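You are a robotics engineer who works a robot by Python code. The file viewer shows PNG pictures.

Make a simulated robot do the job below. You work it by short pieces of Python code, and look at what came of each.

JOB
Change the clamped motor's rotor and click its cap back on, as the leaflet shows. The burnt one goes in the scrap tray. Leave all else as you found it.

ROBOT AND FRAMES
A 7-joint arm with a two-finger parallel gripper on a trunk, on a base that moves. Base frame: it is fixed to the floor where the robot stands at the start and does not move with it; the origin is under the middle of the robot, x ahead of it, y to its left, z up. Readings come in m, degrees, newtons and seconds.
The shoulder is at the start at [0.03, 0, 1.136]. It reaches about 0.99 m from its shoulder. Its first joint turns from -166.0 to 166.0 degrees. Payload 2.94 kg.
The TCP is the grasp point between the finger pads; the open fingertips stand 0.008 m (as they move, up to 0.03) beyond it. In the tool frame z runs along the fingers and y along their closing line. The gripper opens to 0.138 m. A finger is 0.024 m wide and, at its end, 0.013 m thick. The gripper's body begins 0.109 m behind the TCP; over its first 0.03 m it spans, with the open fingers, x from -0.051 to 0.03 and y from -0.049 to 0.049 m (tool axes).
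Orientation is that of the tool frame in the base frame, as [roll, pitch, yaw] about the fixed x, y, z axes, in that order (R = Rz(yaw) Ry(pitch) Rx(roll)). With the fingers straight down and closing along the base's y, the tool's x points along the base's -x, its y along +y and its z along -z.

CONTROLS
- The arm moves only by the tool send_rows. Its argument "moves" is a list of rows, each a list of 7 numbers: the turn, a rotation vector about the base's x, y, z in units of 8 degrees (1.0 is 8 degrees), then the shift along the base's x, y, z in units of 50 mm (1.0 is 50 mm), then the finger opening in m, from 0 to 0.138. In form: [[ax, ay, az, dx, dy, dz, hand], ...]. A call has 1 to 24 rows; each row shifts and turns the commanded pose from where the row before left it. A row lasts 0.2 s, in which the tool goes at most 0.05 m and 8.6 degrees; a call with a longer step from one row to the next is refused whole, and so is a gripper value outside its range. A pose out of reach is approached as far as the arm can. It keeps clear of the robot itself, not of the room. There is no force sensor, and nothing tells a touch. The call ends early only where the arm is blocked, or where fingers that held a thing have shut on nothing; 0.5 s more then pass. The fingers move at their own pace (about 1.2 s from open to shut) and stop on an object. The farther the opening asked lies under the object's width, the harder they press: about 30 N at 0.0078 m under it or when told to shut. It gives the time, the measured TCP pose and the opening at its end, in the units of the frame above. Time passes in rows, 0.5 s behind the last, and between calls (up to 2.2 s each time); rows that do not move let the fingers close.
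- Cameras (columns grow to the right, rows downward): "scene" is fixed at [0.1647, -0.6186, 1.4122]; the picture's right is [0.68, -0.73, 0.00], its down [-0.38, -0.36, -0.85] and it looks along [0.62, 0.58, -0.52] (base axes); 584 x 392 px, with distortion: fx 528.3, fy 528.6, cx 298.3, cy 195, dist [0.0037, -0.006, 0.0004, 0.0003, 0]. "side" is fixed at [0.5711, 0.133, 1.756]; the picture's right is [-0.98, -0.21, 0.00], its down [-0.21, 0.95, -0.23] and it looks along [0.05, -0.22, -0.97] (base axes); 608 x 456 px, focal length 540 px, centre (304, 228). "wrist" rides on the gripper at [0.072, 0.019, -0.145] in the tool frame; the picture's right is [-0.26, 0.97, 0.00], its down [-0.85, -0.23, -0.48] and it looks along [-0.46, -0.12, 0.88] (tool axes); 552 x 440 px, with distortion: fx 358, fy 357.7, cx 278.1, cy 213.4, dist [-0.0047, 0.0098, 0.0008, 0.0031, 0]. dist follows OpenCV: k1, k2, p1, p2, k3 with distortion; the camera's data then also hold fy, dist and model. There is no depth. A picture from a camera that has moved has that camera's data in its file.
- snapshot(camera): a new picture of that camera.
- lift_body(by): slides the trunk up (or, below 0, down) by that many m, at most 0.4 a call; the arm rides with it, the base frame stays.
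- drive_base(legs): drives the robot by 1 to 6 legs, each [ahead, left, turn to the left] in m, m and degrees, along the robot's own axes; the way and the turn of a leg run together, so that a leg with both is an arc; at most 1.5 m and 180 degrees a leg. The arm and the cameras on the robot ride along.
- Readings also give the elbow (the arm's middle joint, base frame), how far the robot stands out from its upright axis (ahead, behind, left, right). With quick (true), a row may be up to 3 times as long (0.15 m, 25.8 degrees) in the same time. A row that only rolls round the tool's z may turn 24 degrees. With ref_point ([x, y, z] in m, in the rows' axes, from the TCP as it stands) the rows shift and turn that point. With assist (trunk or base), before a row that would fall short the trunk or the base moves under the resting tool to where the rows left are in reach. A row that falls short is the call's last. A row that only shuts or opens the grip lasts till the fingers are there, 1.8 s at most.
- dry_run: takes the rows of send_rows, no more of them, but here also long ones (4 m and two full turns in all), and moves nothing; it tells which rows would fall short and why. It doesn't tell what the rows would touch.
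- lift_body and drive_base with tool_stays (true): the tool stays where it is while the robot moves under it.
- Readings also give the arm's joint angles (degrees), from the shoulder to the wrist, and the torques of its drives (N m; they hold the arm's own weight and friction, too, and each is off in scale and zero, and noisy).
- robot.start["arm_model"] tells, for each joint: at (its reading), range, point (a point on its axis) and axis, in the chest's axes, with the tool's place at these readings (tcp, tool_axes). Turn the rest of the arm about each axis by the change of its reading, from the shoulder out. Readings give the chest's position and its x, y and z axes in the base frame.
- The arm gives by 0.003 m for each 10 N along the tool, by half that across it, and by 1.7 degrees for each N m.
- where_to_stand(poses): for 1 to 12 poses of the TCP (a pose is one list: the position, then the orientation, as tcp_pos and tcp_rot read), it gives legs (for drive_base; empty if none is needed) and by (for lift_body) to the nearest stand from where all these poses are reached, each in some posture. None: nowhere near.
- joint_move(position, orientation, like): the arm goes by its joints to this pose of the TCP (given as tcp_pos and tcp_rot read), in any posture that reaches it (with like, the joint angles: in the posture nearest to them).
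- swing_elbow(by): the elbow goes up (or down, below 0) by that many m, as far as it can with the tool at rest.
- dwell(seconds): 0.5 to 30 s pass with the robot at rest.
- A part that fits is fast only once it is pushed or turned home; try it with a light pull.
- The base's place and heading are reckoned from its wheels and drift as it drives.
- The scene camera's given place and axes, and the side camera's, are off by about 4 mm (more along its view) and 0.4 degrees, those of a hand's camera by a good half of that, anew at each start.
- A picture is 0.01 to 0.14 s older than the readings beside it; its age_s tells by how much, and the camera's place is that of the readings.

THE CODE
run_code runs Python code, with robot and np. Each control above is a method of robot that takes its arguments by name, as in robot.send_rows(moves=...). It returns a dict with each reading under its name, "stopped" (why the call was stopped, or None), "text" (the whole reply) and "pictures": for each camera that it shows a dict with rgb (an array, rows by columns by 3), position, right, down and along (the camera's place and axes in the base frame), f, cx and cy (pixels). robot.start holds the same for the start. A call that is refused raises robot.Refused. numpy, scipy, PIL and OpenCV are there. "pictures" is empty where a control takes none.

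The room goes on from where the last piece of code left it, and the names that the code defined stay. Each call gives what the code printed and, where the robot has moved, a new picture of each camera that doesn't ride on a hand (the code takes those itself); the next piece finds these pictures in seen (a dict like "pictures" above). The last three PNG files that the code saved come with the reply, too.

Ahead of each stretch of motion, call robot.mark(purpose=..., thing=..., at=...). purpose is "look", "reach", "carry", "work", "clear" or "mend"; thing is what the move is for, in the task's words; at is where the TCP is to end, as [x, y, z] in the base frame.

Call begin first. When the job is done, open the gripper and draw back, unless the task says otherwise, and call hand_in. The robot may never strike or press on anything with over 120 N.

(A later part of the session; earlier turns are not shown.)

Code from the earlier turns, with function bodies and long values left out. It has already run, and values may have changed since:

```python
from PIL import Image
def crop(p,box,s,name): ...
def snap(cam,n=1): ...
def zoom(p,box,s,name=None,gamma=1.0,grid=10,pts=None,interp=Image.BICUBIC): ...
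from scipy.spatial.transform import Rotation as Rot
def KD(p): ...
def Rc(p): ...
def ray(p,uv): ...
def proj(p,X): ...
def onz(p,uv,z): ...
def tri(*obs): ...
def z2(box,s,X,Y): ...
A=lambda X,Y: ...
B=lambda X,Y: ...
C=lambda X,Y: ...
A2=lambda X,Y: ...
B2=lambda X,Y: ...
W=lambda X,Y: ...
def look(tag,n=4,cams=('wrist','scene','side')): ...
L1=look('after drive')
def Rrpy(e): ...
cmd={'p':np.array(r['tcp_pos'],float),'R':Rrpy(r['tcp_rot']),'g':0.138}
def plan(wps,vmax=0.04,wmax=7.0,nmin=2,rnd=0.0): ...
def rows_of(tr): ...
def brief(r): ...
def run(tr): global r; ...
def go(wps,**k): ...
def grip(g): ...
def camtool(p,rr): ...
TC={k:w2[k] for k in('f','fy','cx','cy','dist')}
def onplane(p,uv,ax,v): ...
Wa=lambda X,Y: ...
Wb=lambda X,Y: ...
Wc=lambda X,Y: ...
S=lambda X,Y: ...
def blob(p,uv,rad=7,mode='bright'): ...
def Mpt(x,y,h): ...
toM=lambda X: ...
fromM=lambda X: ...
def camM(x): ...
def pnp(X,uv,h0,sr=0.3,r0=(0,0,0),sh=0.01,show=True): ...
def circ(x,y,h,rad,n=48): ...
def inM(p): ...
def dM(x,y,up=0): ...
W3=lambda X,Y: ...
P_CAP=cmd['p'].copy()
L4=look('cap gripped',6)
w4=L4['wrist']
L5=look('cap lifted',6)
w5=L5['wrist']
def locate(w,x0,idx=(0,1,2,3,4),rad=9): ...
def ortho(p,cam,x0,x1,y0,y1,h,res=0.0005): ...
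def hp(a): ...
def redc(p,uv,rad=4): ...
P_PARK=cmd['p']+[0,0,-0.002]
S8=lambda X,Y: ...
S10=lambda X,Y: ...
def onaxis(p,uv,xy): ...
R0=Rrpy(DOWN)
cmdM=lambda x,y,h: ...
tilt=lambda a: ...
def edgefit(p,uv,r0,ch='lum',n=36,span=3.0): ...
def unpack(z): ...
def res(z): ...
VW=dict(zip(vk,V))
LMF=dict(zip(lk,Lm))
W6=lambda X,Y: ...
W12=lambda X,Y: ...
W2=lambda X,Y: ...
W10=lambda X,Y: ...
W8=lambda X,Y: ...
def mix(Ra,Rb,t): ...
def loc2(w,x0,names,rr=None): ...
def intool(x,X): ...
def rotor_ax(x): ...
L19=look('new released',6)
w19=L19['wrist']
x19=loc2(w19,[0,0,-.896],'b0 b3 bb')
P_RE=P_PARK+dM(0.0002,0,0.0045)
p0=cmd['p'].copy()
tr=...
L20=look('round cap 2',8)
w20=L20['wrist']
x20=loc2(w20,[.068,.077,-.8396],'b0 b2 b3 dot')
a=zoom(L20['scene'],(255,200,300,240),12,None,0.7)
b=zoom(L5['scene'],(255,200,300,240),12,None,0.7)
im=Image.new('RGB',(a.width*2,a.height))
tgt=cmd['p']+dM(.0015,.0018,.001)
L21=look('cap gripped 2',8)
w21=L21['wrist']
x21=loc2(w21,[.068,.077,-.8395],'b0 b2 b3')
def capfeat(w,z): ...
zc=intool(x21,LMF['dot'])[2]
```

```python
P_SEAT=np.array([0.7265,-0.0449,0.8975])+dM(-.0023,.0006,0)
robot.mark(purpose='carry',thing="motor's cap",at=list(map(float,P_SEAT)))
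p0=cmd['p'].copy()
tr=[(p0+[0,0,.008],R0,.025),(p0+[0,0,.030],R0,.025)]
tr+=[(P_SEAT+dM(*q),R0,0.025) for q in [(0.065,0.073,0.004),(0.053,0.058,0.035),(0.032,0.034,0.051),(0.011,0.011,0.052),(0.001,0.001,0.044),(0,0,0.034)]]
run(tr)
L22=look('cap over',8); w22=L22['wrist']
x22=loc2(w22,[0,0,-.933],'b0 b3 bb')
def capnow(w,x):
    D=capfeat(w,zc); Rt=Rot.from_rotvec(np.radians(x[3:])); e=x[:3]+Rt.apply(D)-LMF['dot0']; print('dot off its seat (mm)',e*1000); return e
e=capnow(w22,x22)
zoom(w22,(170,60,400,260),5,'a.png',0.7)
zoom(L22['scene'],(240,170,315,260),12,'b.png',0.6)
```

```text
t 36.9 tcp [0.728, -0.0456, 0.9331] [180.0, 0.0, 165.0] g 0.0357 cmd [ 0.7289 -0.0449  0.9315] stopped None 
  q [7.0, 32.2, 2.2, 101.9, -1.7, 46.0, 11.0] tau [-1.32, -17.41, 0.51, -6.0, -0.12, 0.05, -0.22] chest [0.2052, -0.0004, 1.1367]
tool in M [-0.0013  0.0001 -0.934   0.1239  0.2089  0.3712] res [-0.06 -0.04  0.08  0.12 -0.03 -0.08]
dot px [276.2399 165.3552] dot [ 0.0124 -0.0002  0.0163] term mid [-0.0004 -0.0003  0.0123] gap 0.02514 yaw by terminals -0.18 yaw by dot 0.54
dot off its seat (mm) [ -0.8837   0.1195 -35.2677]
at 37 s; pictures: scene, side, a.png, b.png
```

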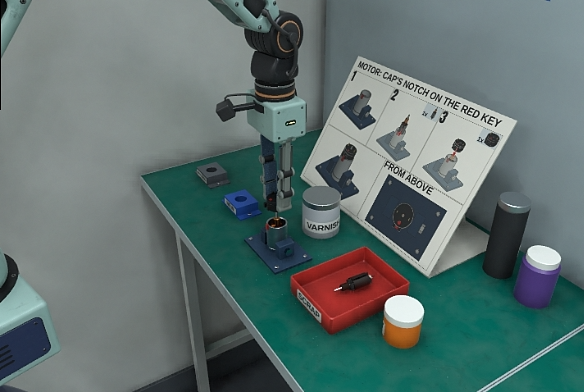

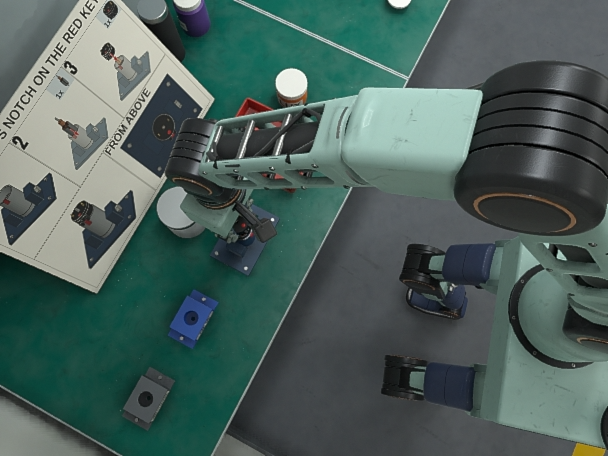

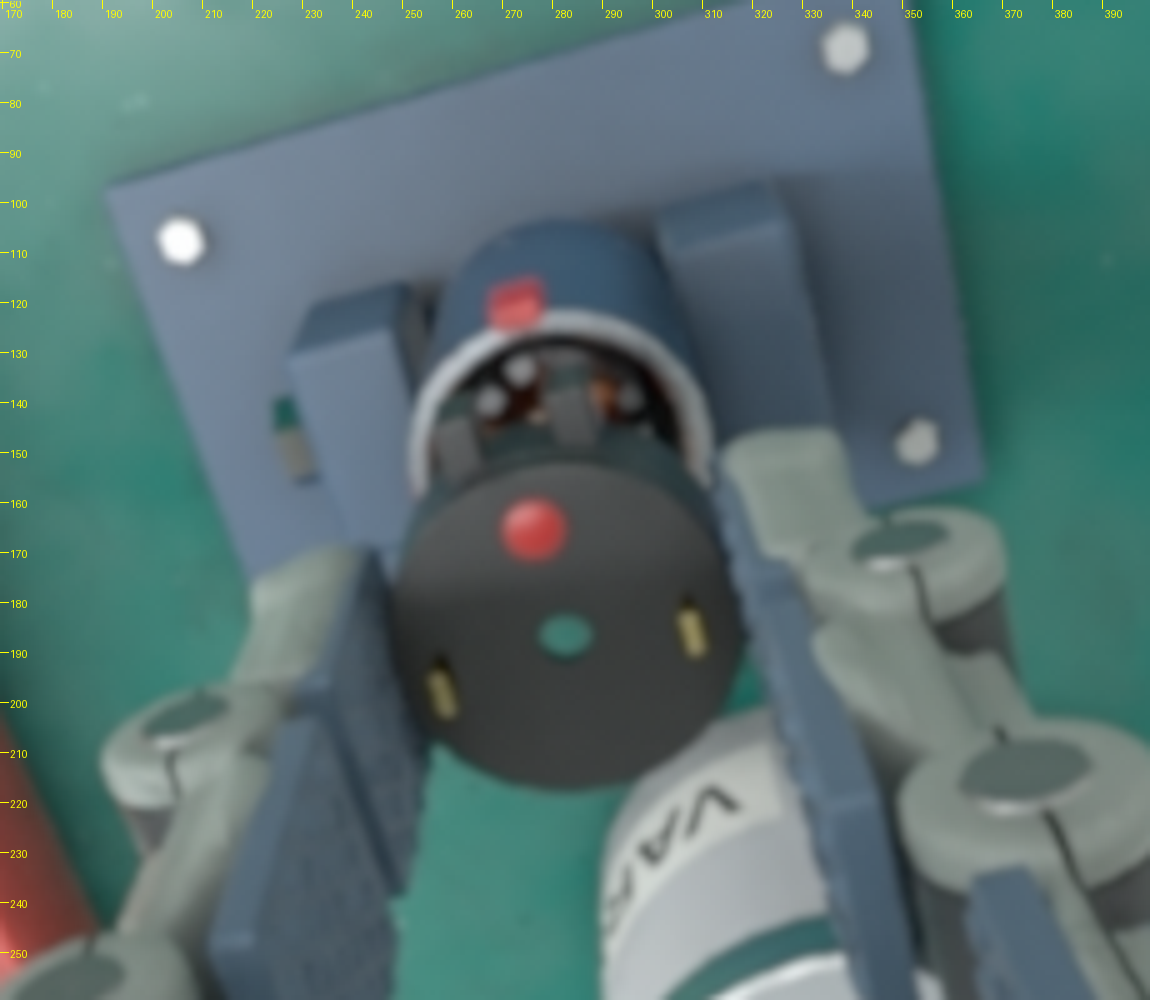

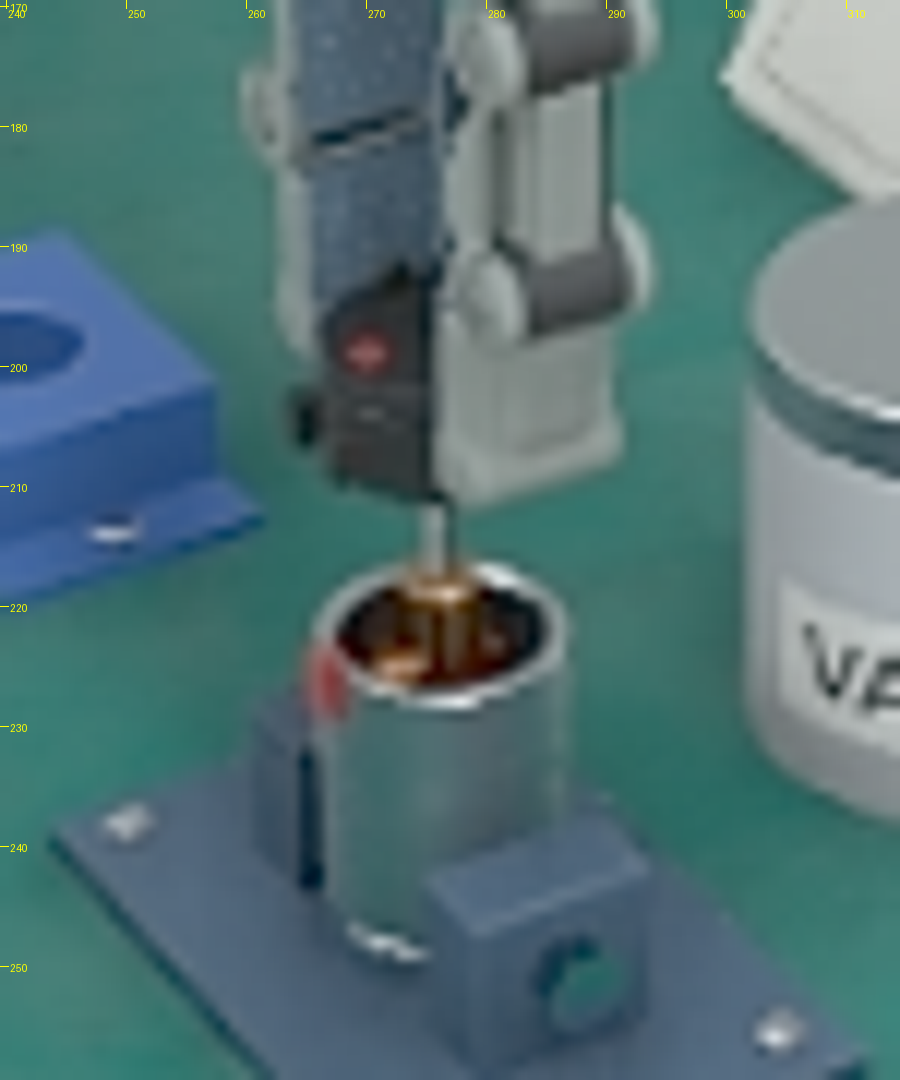

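```python
p0=cmd['p'].copy()
run([(p0+dM(.0009*a,-.0001*a,-.022*t),R0,0.025) for t,a in [(.2,.7),(.55,1),(.85,1),(1,1)]])
L23=look('cap near',8); w23=L23['wrist']
x23=loc2(w23,[0,0,-.912],'b0 b3 bb')
e=capnow(w23,x23)
zoom(w23,(190,90,380,250),6,'a.png',0.7)
```

```text
t 38.1 tcp [0.7273, -0.0445, 0.9106] [180.0, 0.0, 165.1] g 0.0357 cmd [ 0.728  -0.0448  0.9095] stopped None 
  q [8.1, 34.3, 3.7, 102.7, -3.1, 43.1, 12.2] tau [-0.61, -18.09, 0.77, -5.41, 0.07, 0.16, -0.29] chest [0.2044, -0.0007, 1.136]
tool in M [-0.0005  0.0004 -0.9117  0.067   0.1978  0.337 ] res [-0.03 -0.14 -0.    0.2   0.03 -0.08]
dot px [276.2791 165.3866] dot [ 0.0123 -0.0002  0.0163] term mid [-0.0004 -0.0003  0.0123] gap 0.02513 yaw by terminals -0.25 yaw by dot 0.59
dot off its seat (mm) [ -0.0863   0.3922 -13.0485]
at 38 s; pictures: scene, side, a.png
```

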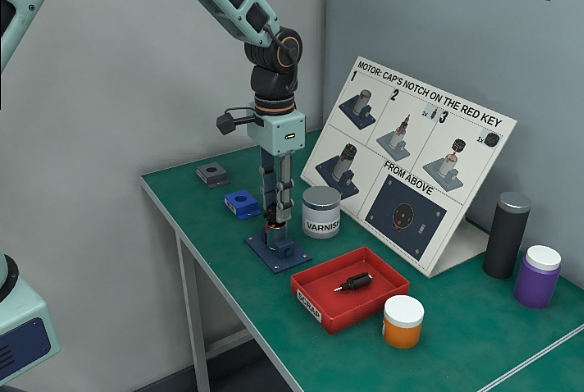

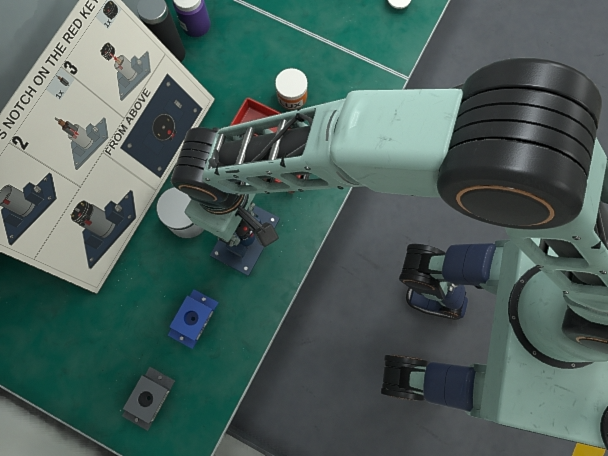

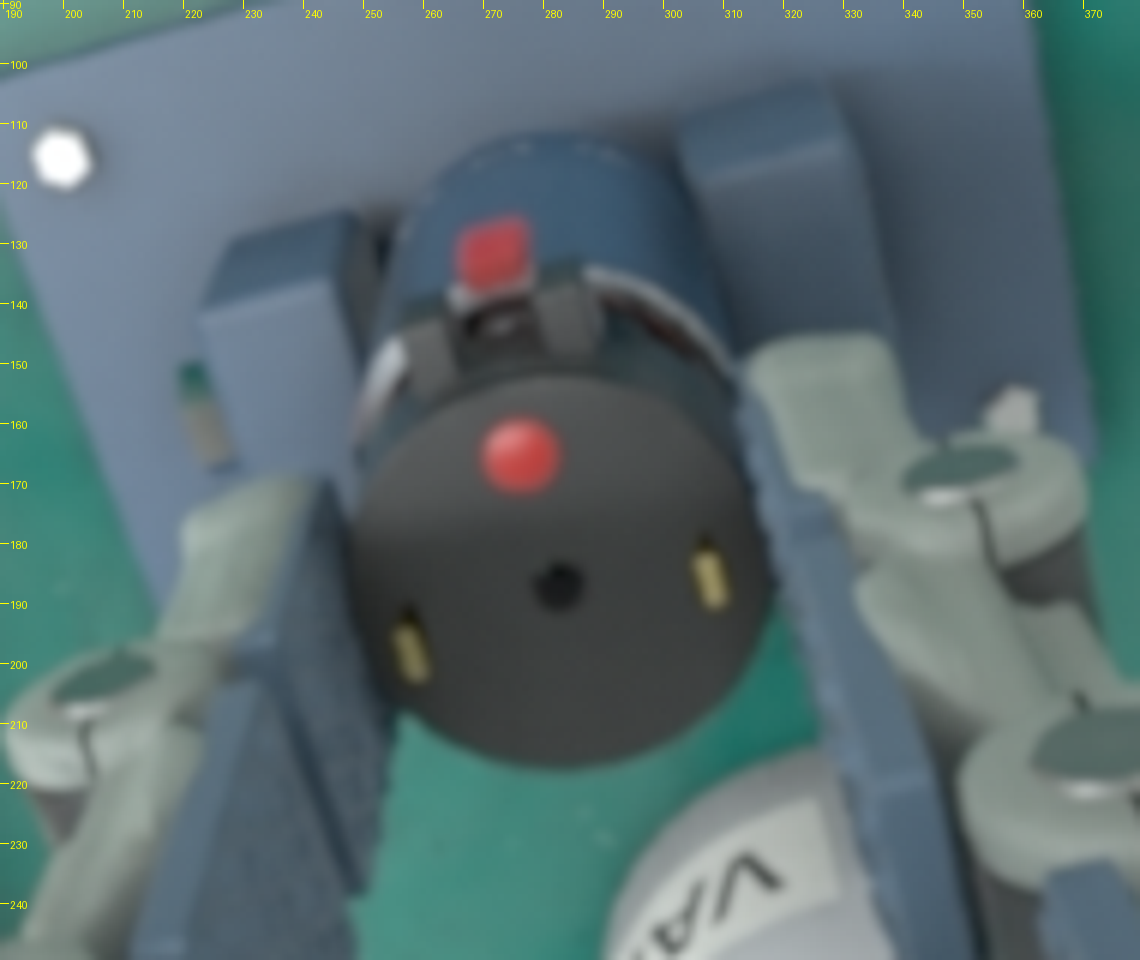

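```python
p0=cmd['p']+dM(.0001,-.0004,0)
P_SEAT=p0+[0,0,-.013]
run([(p0+[0,0,-z],R0,0.025) for z in (.0015,.004,.0065,.009,.0115,.014)])
L24=look('cap on',8); w24=L24['wrist']
x24=loc2(w24,[0,0,-.899],'b0 b3 bb')
e=capnow(w24,x24)
zoom(w24,(170,90,400,270),5,'a.png',0.7)
zoom(L24['scene'],(240,185,315,275),12,'b.png',0.7)
```

```text
t 39.6 tcp [0.7278, -0.0458, 0.8975] [180.0, 0.1, 165.0] g 0.0357 cmd [ 0.7278 -0.0451  0.8955] stopped None 
  q [8.1, 35.7, 3.6, 102.8, -3.1, 41.5, 12.2] tau [-1.61, -15.83, 0.45, -5.45, -0.08, 0.13, -0.19] chest [0.2042, -0.0006, 1.136]
tool in M [-0.0006 -0.0003 -0.8992  0.0941  0.088   0.3536] res [ 0.02  0.04 -0.03 -0.07  0.01  0.03]
dot px [276.2779 165.3537] dot [ 0.0124 -0.0002  0.0163] term mid [-0.0004 -0.0003  0.0123] gap 0.02513 yaw by terminals -0.5 yaw by dot 0.65
dot off its seat (mm) [-0.2602 -0.247  -0.518 ]
at 40 s; pictures: scene, side, a.png, b.png
```

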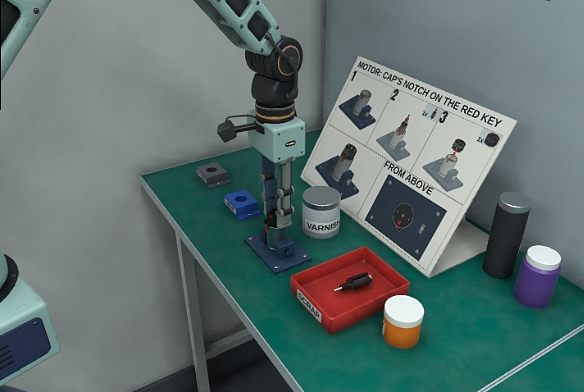

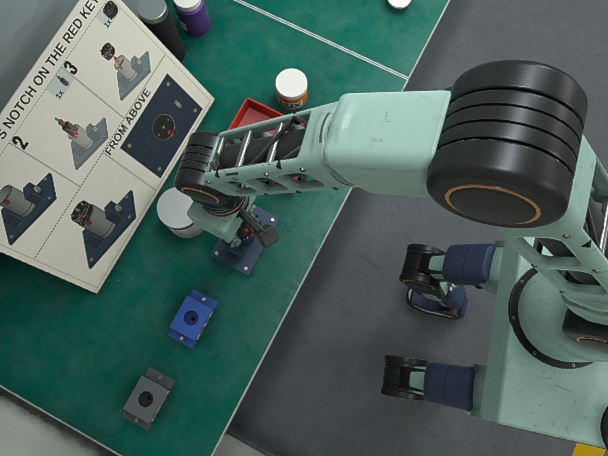

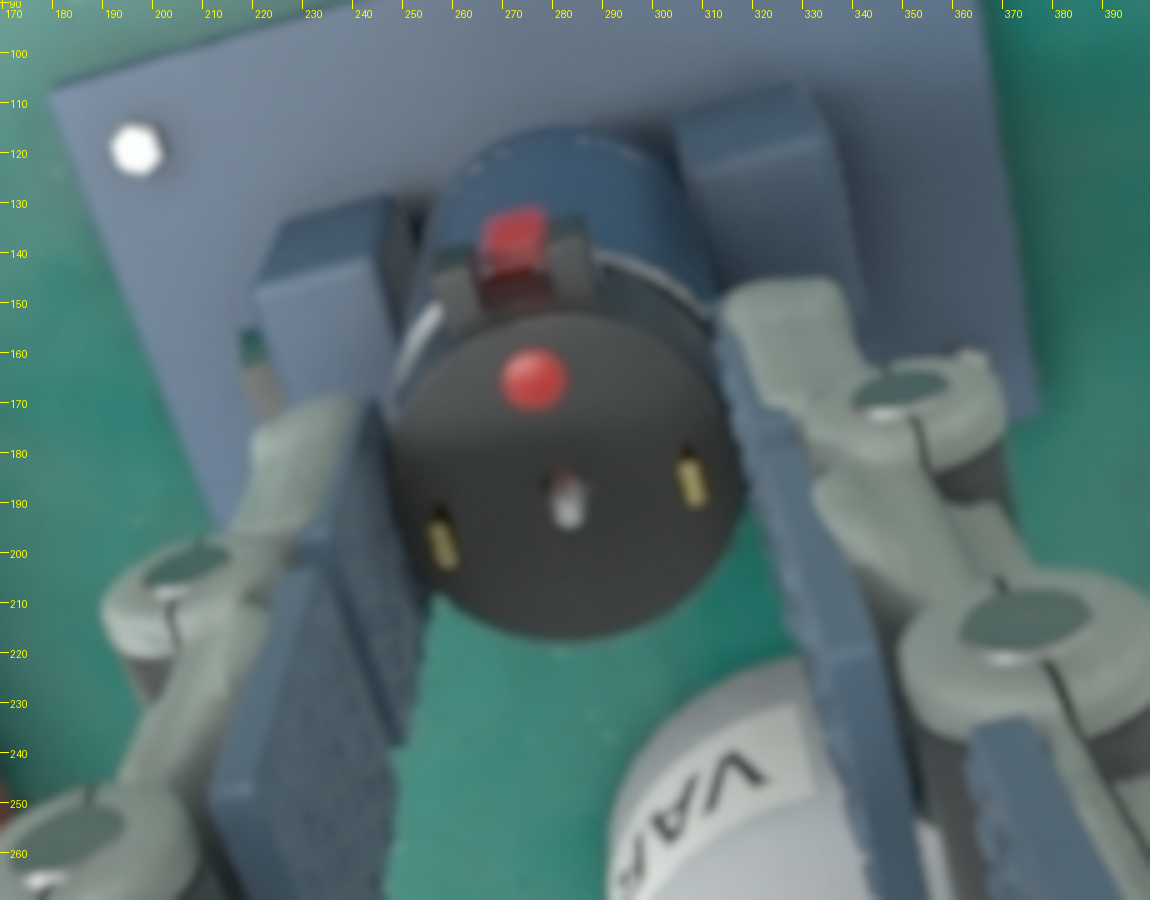

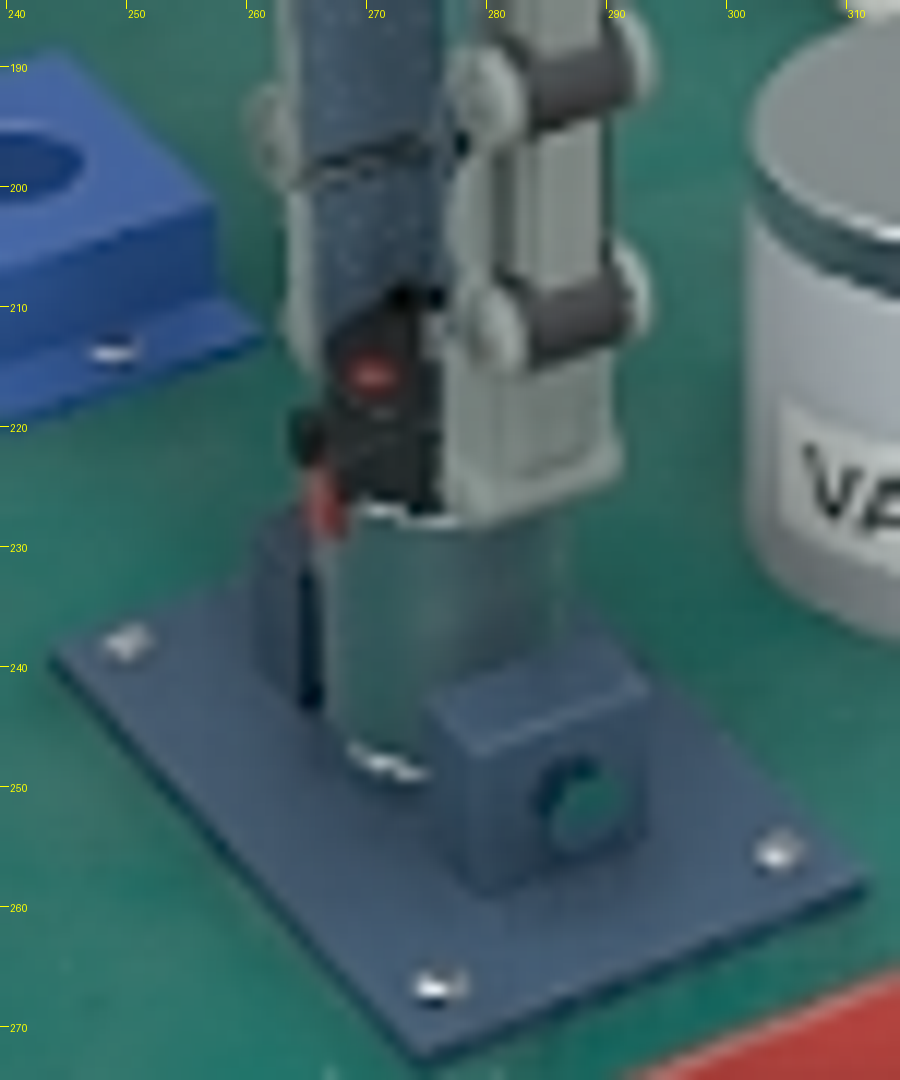

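```python
P_SEAT=P_SEAT+dM(.0002,.0002,0)
robot.mark(purpose='work',thing="motor's cap",at=list(map(float,P_SEAT)))
run([(P_SEAT+[0,0,-z],R0,0.025) for z in (.003,.005,.007,.007)])
L25=look('cap pressed',8); w25=L25['wrist']
x25=loc2(w25,[0,0,-.899],'b0 b3 bb')
e=capnow(w25,x25)
print(redc(L25['scene'],(270,216)),redc(L24['scene'],(270,216)),redc(L4['scene'],(270,216)))
zoom(w25,(170,90,400,270),5,'a.png',0.7)
```

```text
t 40.5 tcp [0.7281, -0.0455, 0.8974] [180.0, 0.1, 165.0] g 0.0357 cmd [ 0.7276 -0.0449  0.8895] stopped None 
  q [8.0, 36.0, 3.5, 102.7, -3.2, 41.4, 12.3] tau [-1.43, -10.87, -0.18, -3.58, -0.21, -0.48, -0.3] chest [0.2024, 0.0005, 1.1364]
tool in M [-0.0006 -0.0002 -0.898   0.1008  0.091   0.401 ] res [ 0.    0.01  0.01 -0.05 -0.01  0.04]
dot px [276.2522 165.4526] dot [ 0.0123 -0.0002  0.0163] term mid [-0.0004 -0.0003  0.0123] gap 0.0251 yaw by terminals 0.06 yaw by dot 0.46
dot off its seat (mm) [-0.3076 -0.1625  0.6723]
[270.4251 216.2253] [270.5609 215.7936] [270.4625 216.271 ]
at 41 s; pictures: scene, side, a.png
```

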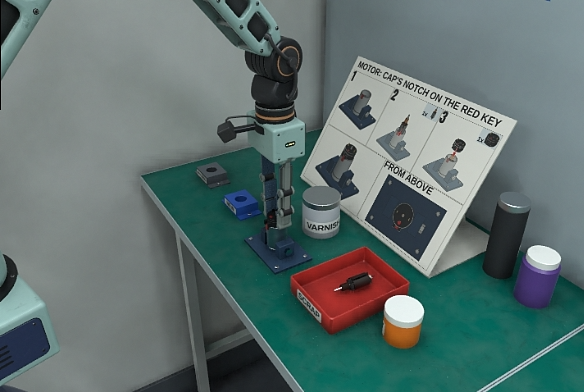

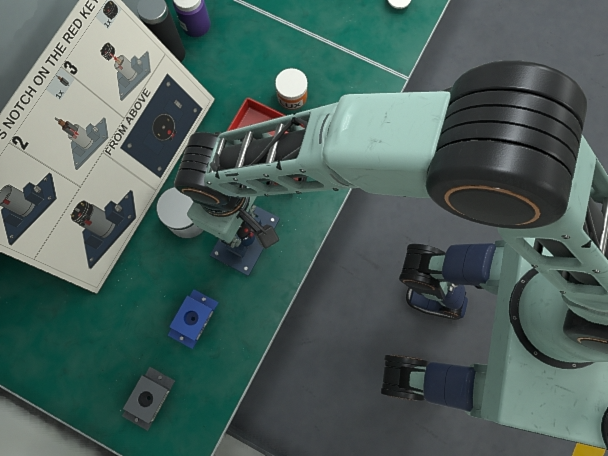

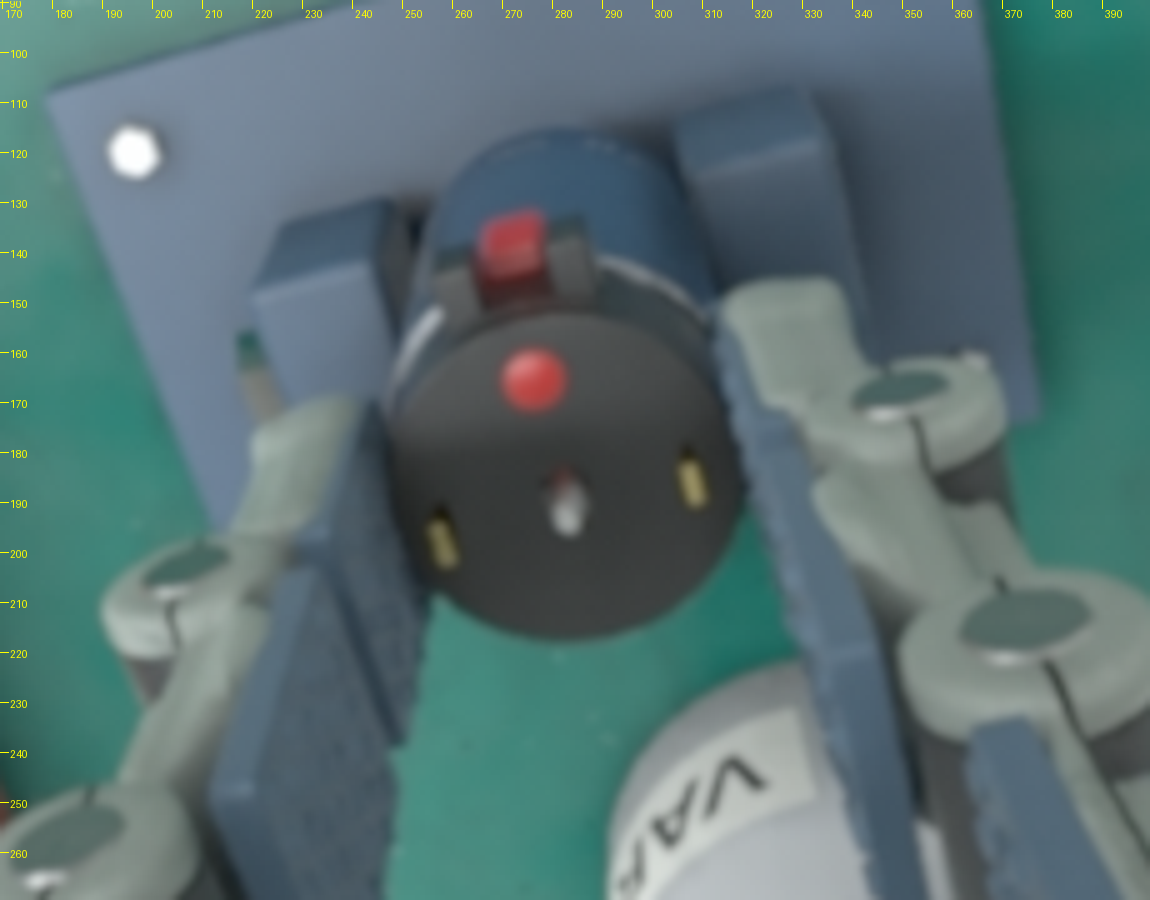

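```python
run([(np.r_[P_SEAT[:2],z],R0,0.025) for z in (.8935,.8965,.8982,.8982)])
L26=look('cap pulled',8); w26=L26['wrist']
x26=loc2(w26,[0,0,-.899],'b0 b3 bb')
e=capnow(w26,x26)
print(redc(L26['scene'],(270,216)),redc(L4['scene'],(270,216)))
zoom(w26,(170,90,400,270),5,'a.png',0.7)
```

```text
t 41.4 tcp [0.7282, -0.0455, 0.8974] [-179.9, 0.0, 165.0] g 0.0357 cmd [ 0.7276 -0.0449  0.8982] stopped None 
  q [8.0, 35.7, 3.5, 102.9, -3.2, 41.5, 12.2] tau [-0.59, -19.7, 0.31, -7.0, -0.37, -0.15, -0.32] chest [0.2044, -0.0007, 1.1351]
tool in M [-0.0007 -0.0001 -0.8981  0.1748  0.1861  0.3948] res [ 0.02 -0.02 -0.04 -0.01  0.02  0.02]
dot px [276.2715 165.427 ] dot [ 0.0123 -0.0002  0.0163] term mid [-0.0004 -0.0003  0.0123] gap 0.02511 yaw by terminals -0.04 yaw by dot 0.48
dot off its seat (mm) [-0.3079 -0.0813  0.6325]
[270.431  216.2539] [270.4625 216.271 ]
at 41 s; pictures: scene, side, a.png
```

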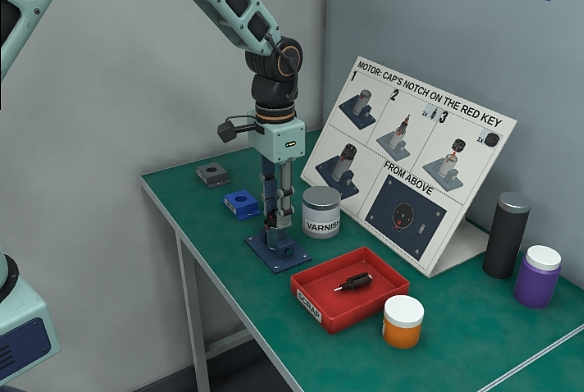

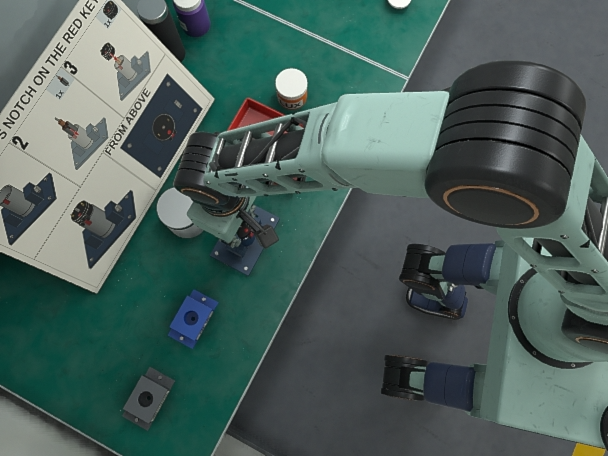

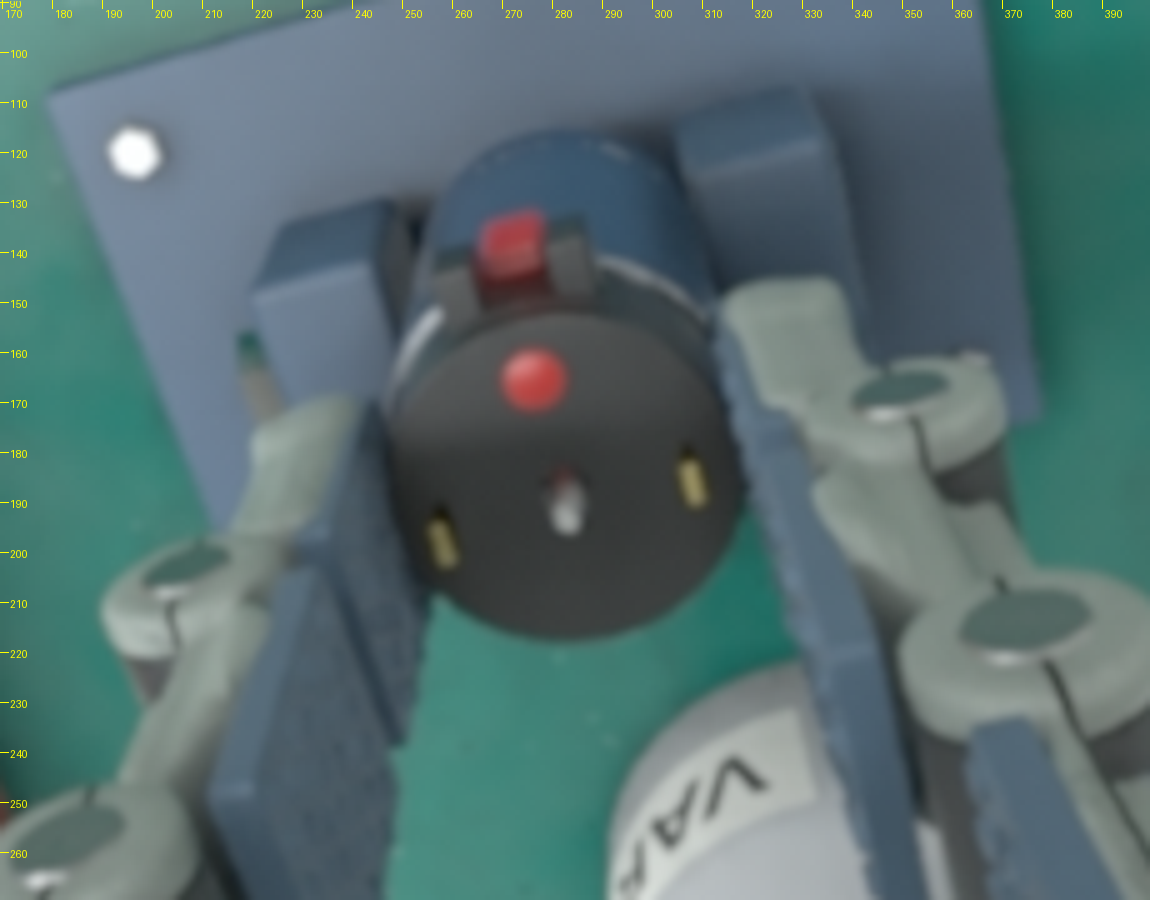

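```python
p0=np.r_[P_SEAT[:2],.8965]; end=p0+dM(.085,-.03,.17)
robot.mark(purpose='clear',thing="motor's cap",at=list(map(float,end)))
run([(p0,R0,0.040),(p0,R0,0.056)])
run([(p0+dM(*q[:3]),R0,q[3]) for q in [(0,0,.012,.060),(0,0,.040,.072),(.012,-.004,.080,.090),(.036,-.013,.118,.108),(.064,-.023,.150,.126),(.080,-.028,.165,.138),(.085,-.03,.17,.138)]])
L27=look('end',8)
def pair(pa,pb,box,s,name,g=0.7):
    a=zoom(pa,box,s,None,g); b=zoom(pb,box,s,None,g); im=Image.new('RGB',(a.width*2,a.height)); im.paste(a,(0,0)); im.paste(b,(a.width,0)); im.save(name)
pair(L1['scene'],L27['scene'],(252,200,300,250),12,'a.png')
pair(L1['side'],L27['side'],(100,50,340,440),2.4,'b.png',0.9)
zoom(L27['wrist'],(0,0,552,440),2,'c.png',0.8,grid=50)
print(redc(L27['scene'],(270,216)),redc(L1['scene'],(270,216)))
```

```text
t 42.1 tcp [0.729, -0.0464, 0.8974] [-179.9, 0.0, 165.0] g 0.0556 cmd [ 0.7276 -0.0449  0.8965] stopped None 
  q [8.0, 35.8, 3.5, 102.7, -3.2, 41.6, 12.2] tau [-0.66, -16.91, 0.73, -5.9, 0.01, 0.28, -0.33] chest [0.2041, -0.0009, 1.1353]
t 44.0 tcp [0.6379, -0.0521, 1.0662] [-179.9, 0.2, 165.0] g 0.138 cmd [ 0.6378 -0.0517  1.0665] stopped None 
  q [10.7, 8.7, 3.6, 111.8, -0.8, 59.4, 8.3] tau [-1.27, -11.43, 0.5, -7.35, -0.14, 0.25, -0.3] chest [0.2042, -0.0009, 1.1353]
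[270.4409 216.2661] [270.4471 216.2489]
at 44 s; pictures: scene, side, a.png, b.png, c.png
```

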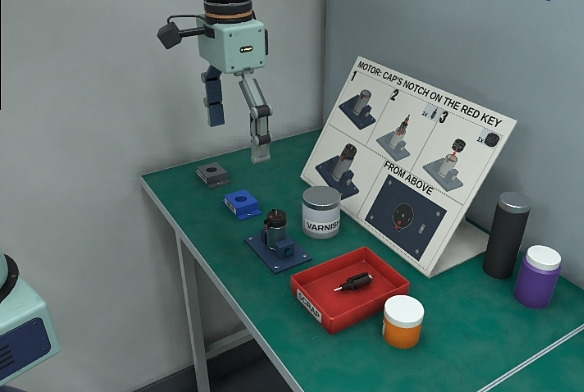

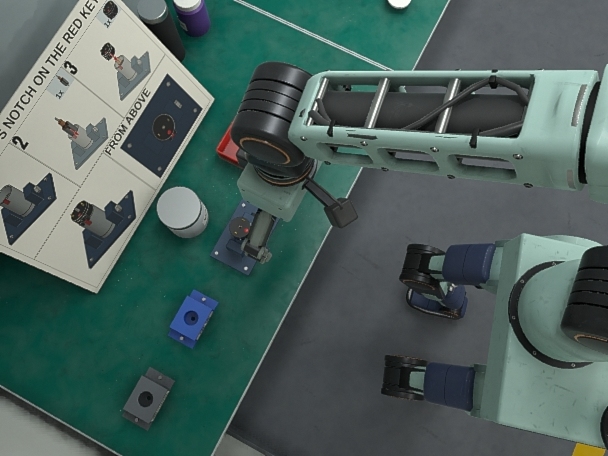

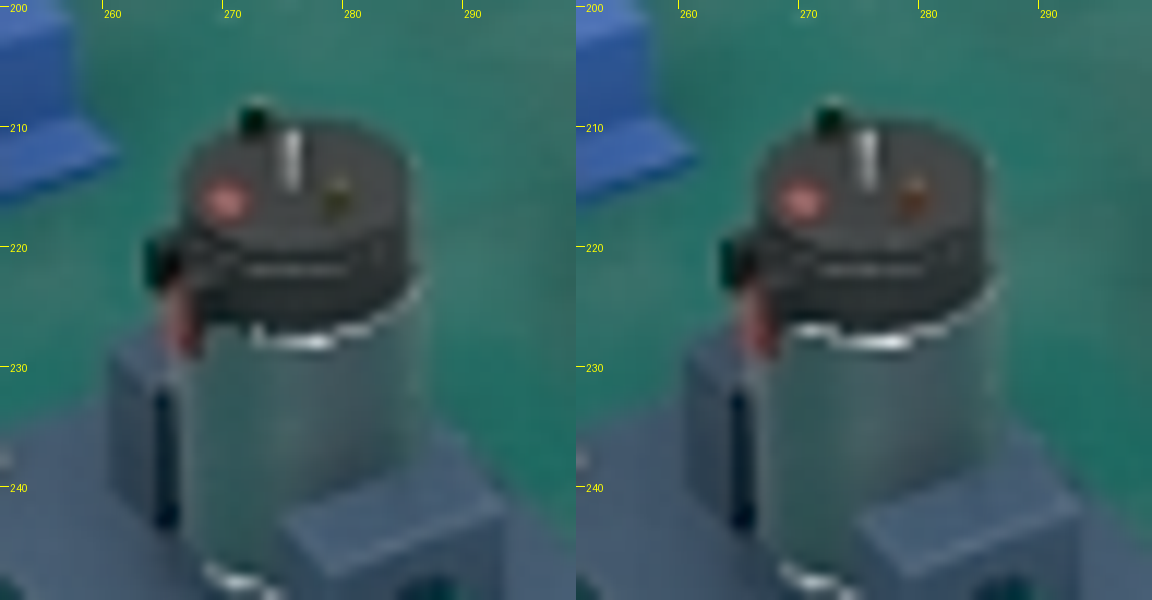

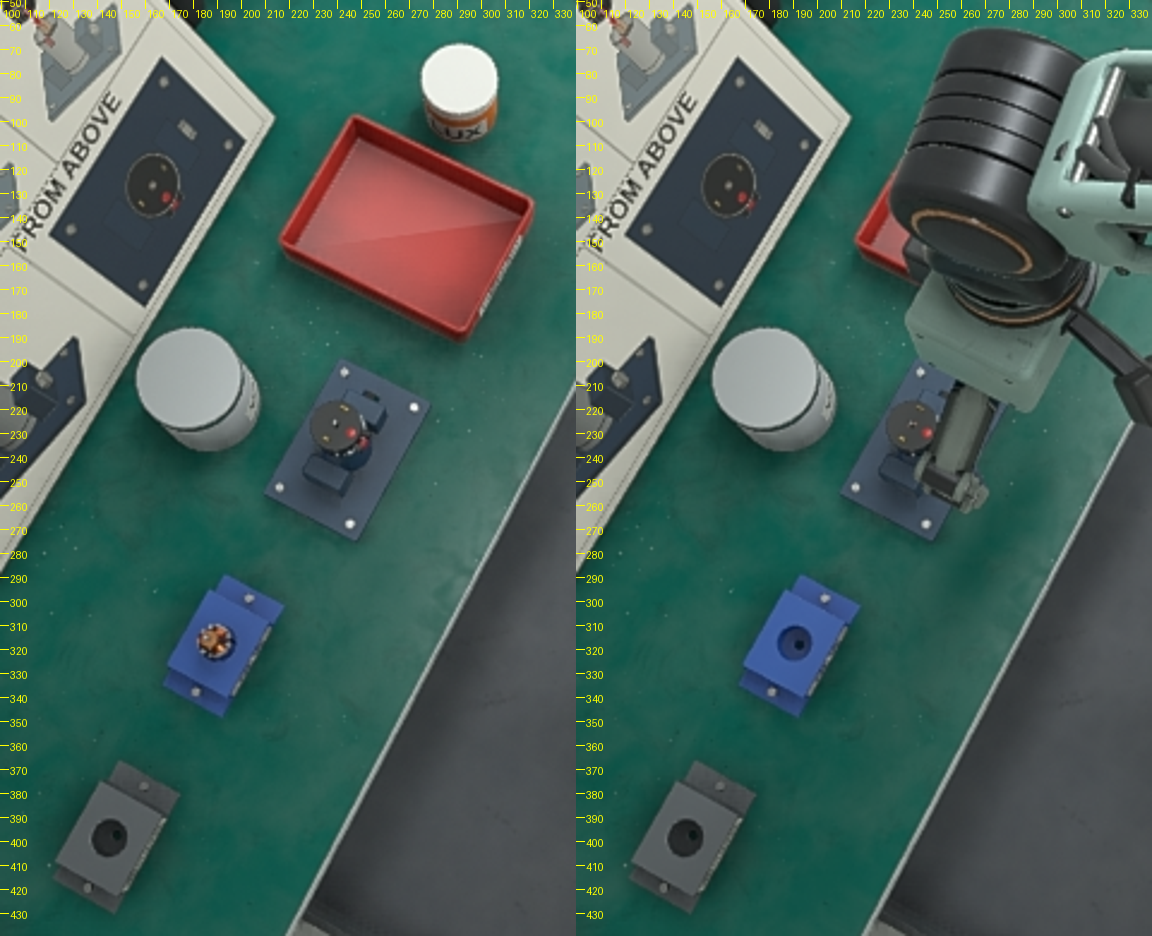

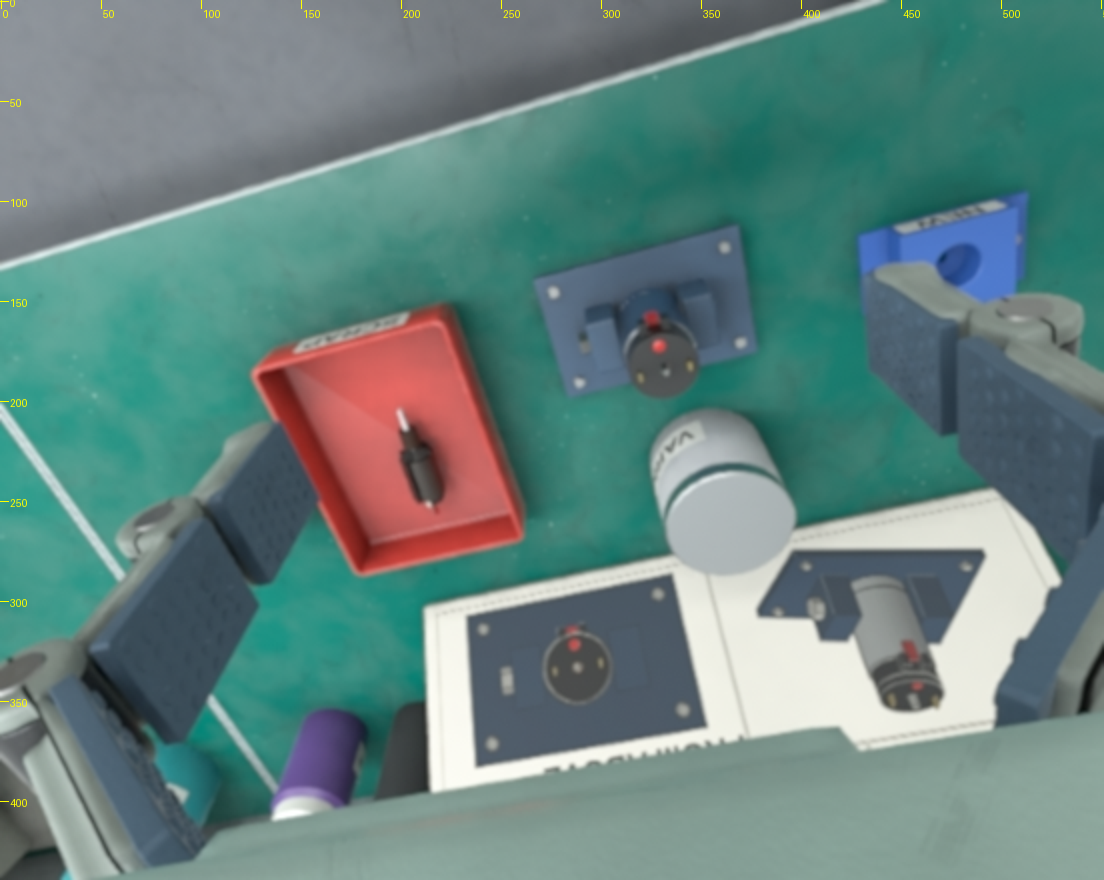

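```python
a,b=L1['scene']['fl'],L27['scene']['fl']
Image.fromarray(np.clip(np.abs(a-b)*4,0,255).astype(np.uint8)).resize((1168,784)).save('a.png')
```

```text
at 44 s; pictures: a.png
```

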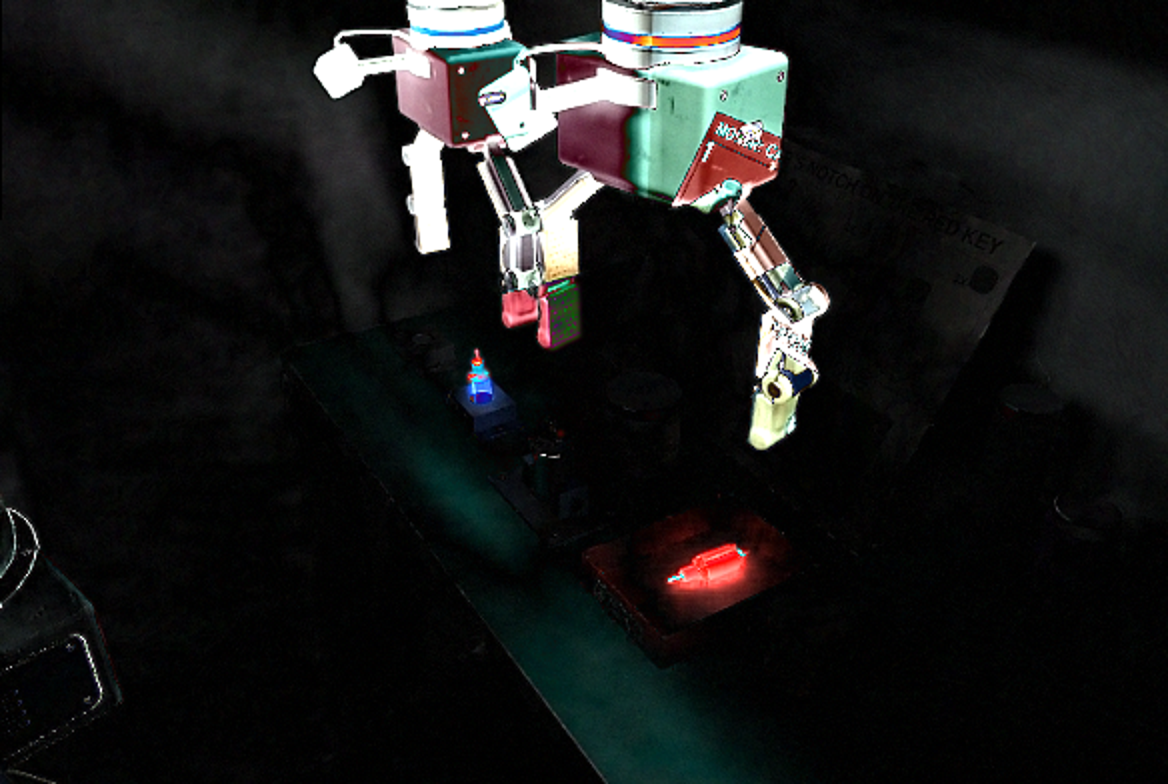

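Request:
hand_in()

```text
Handed in.
```

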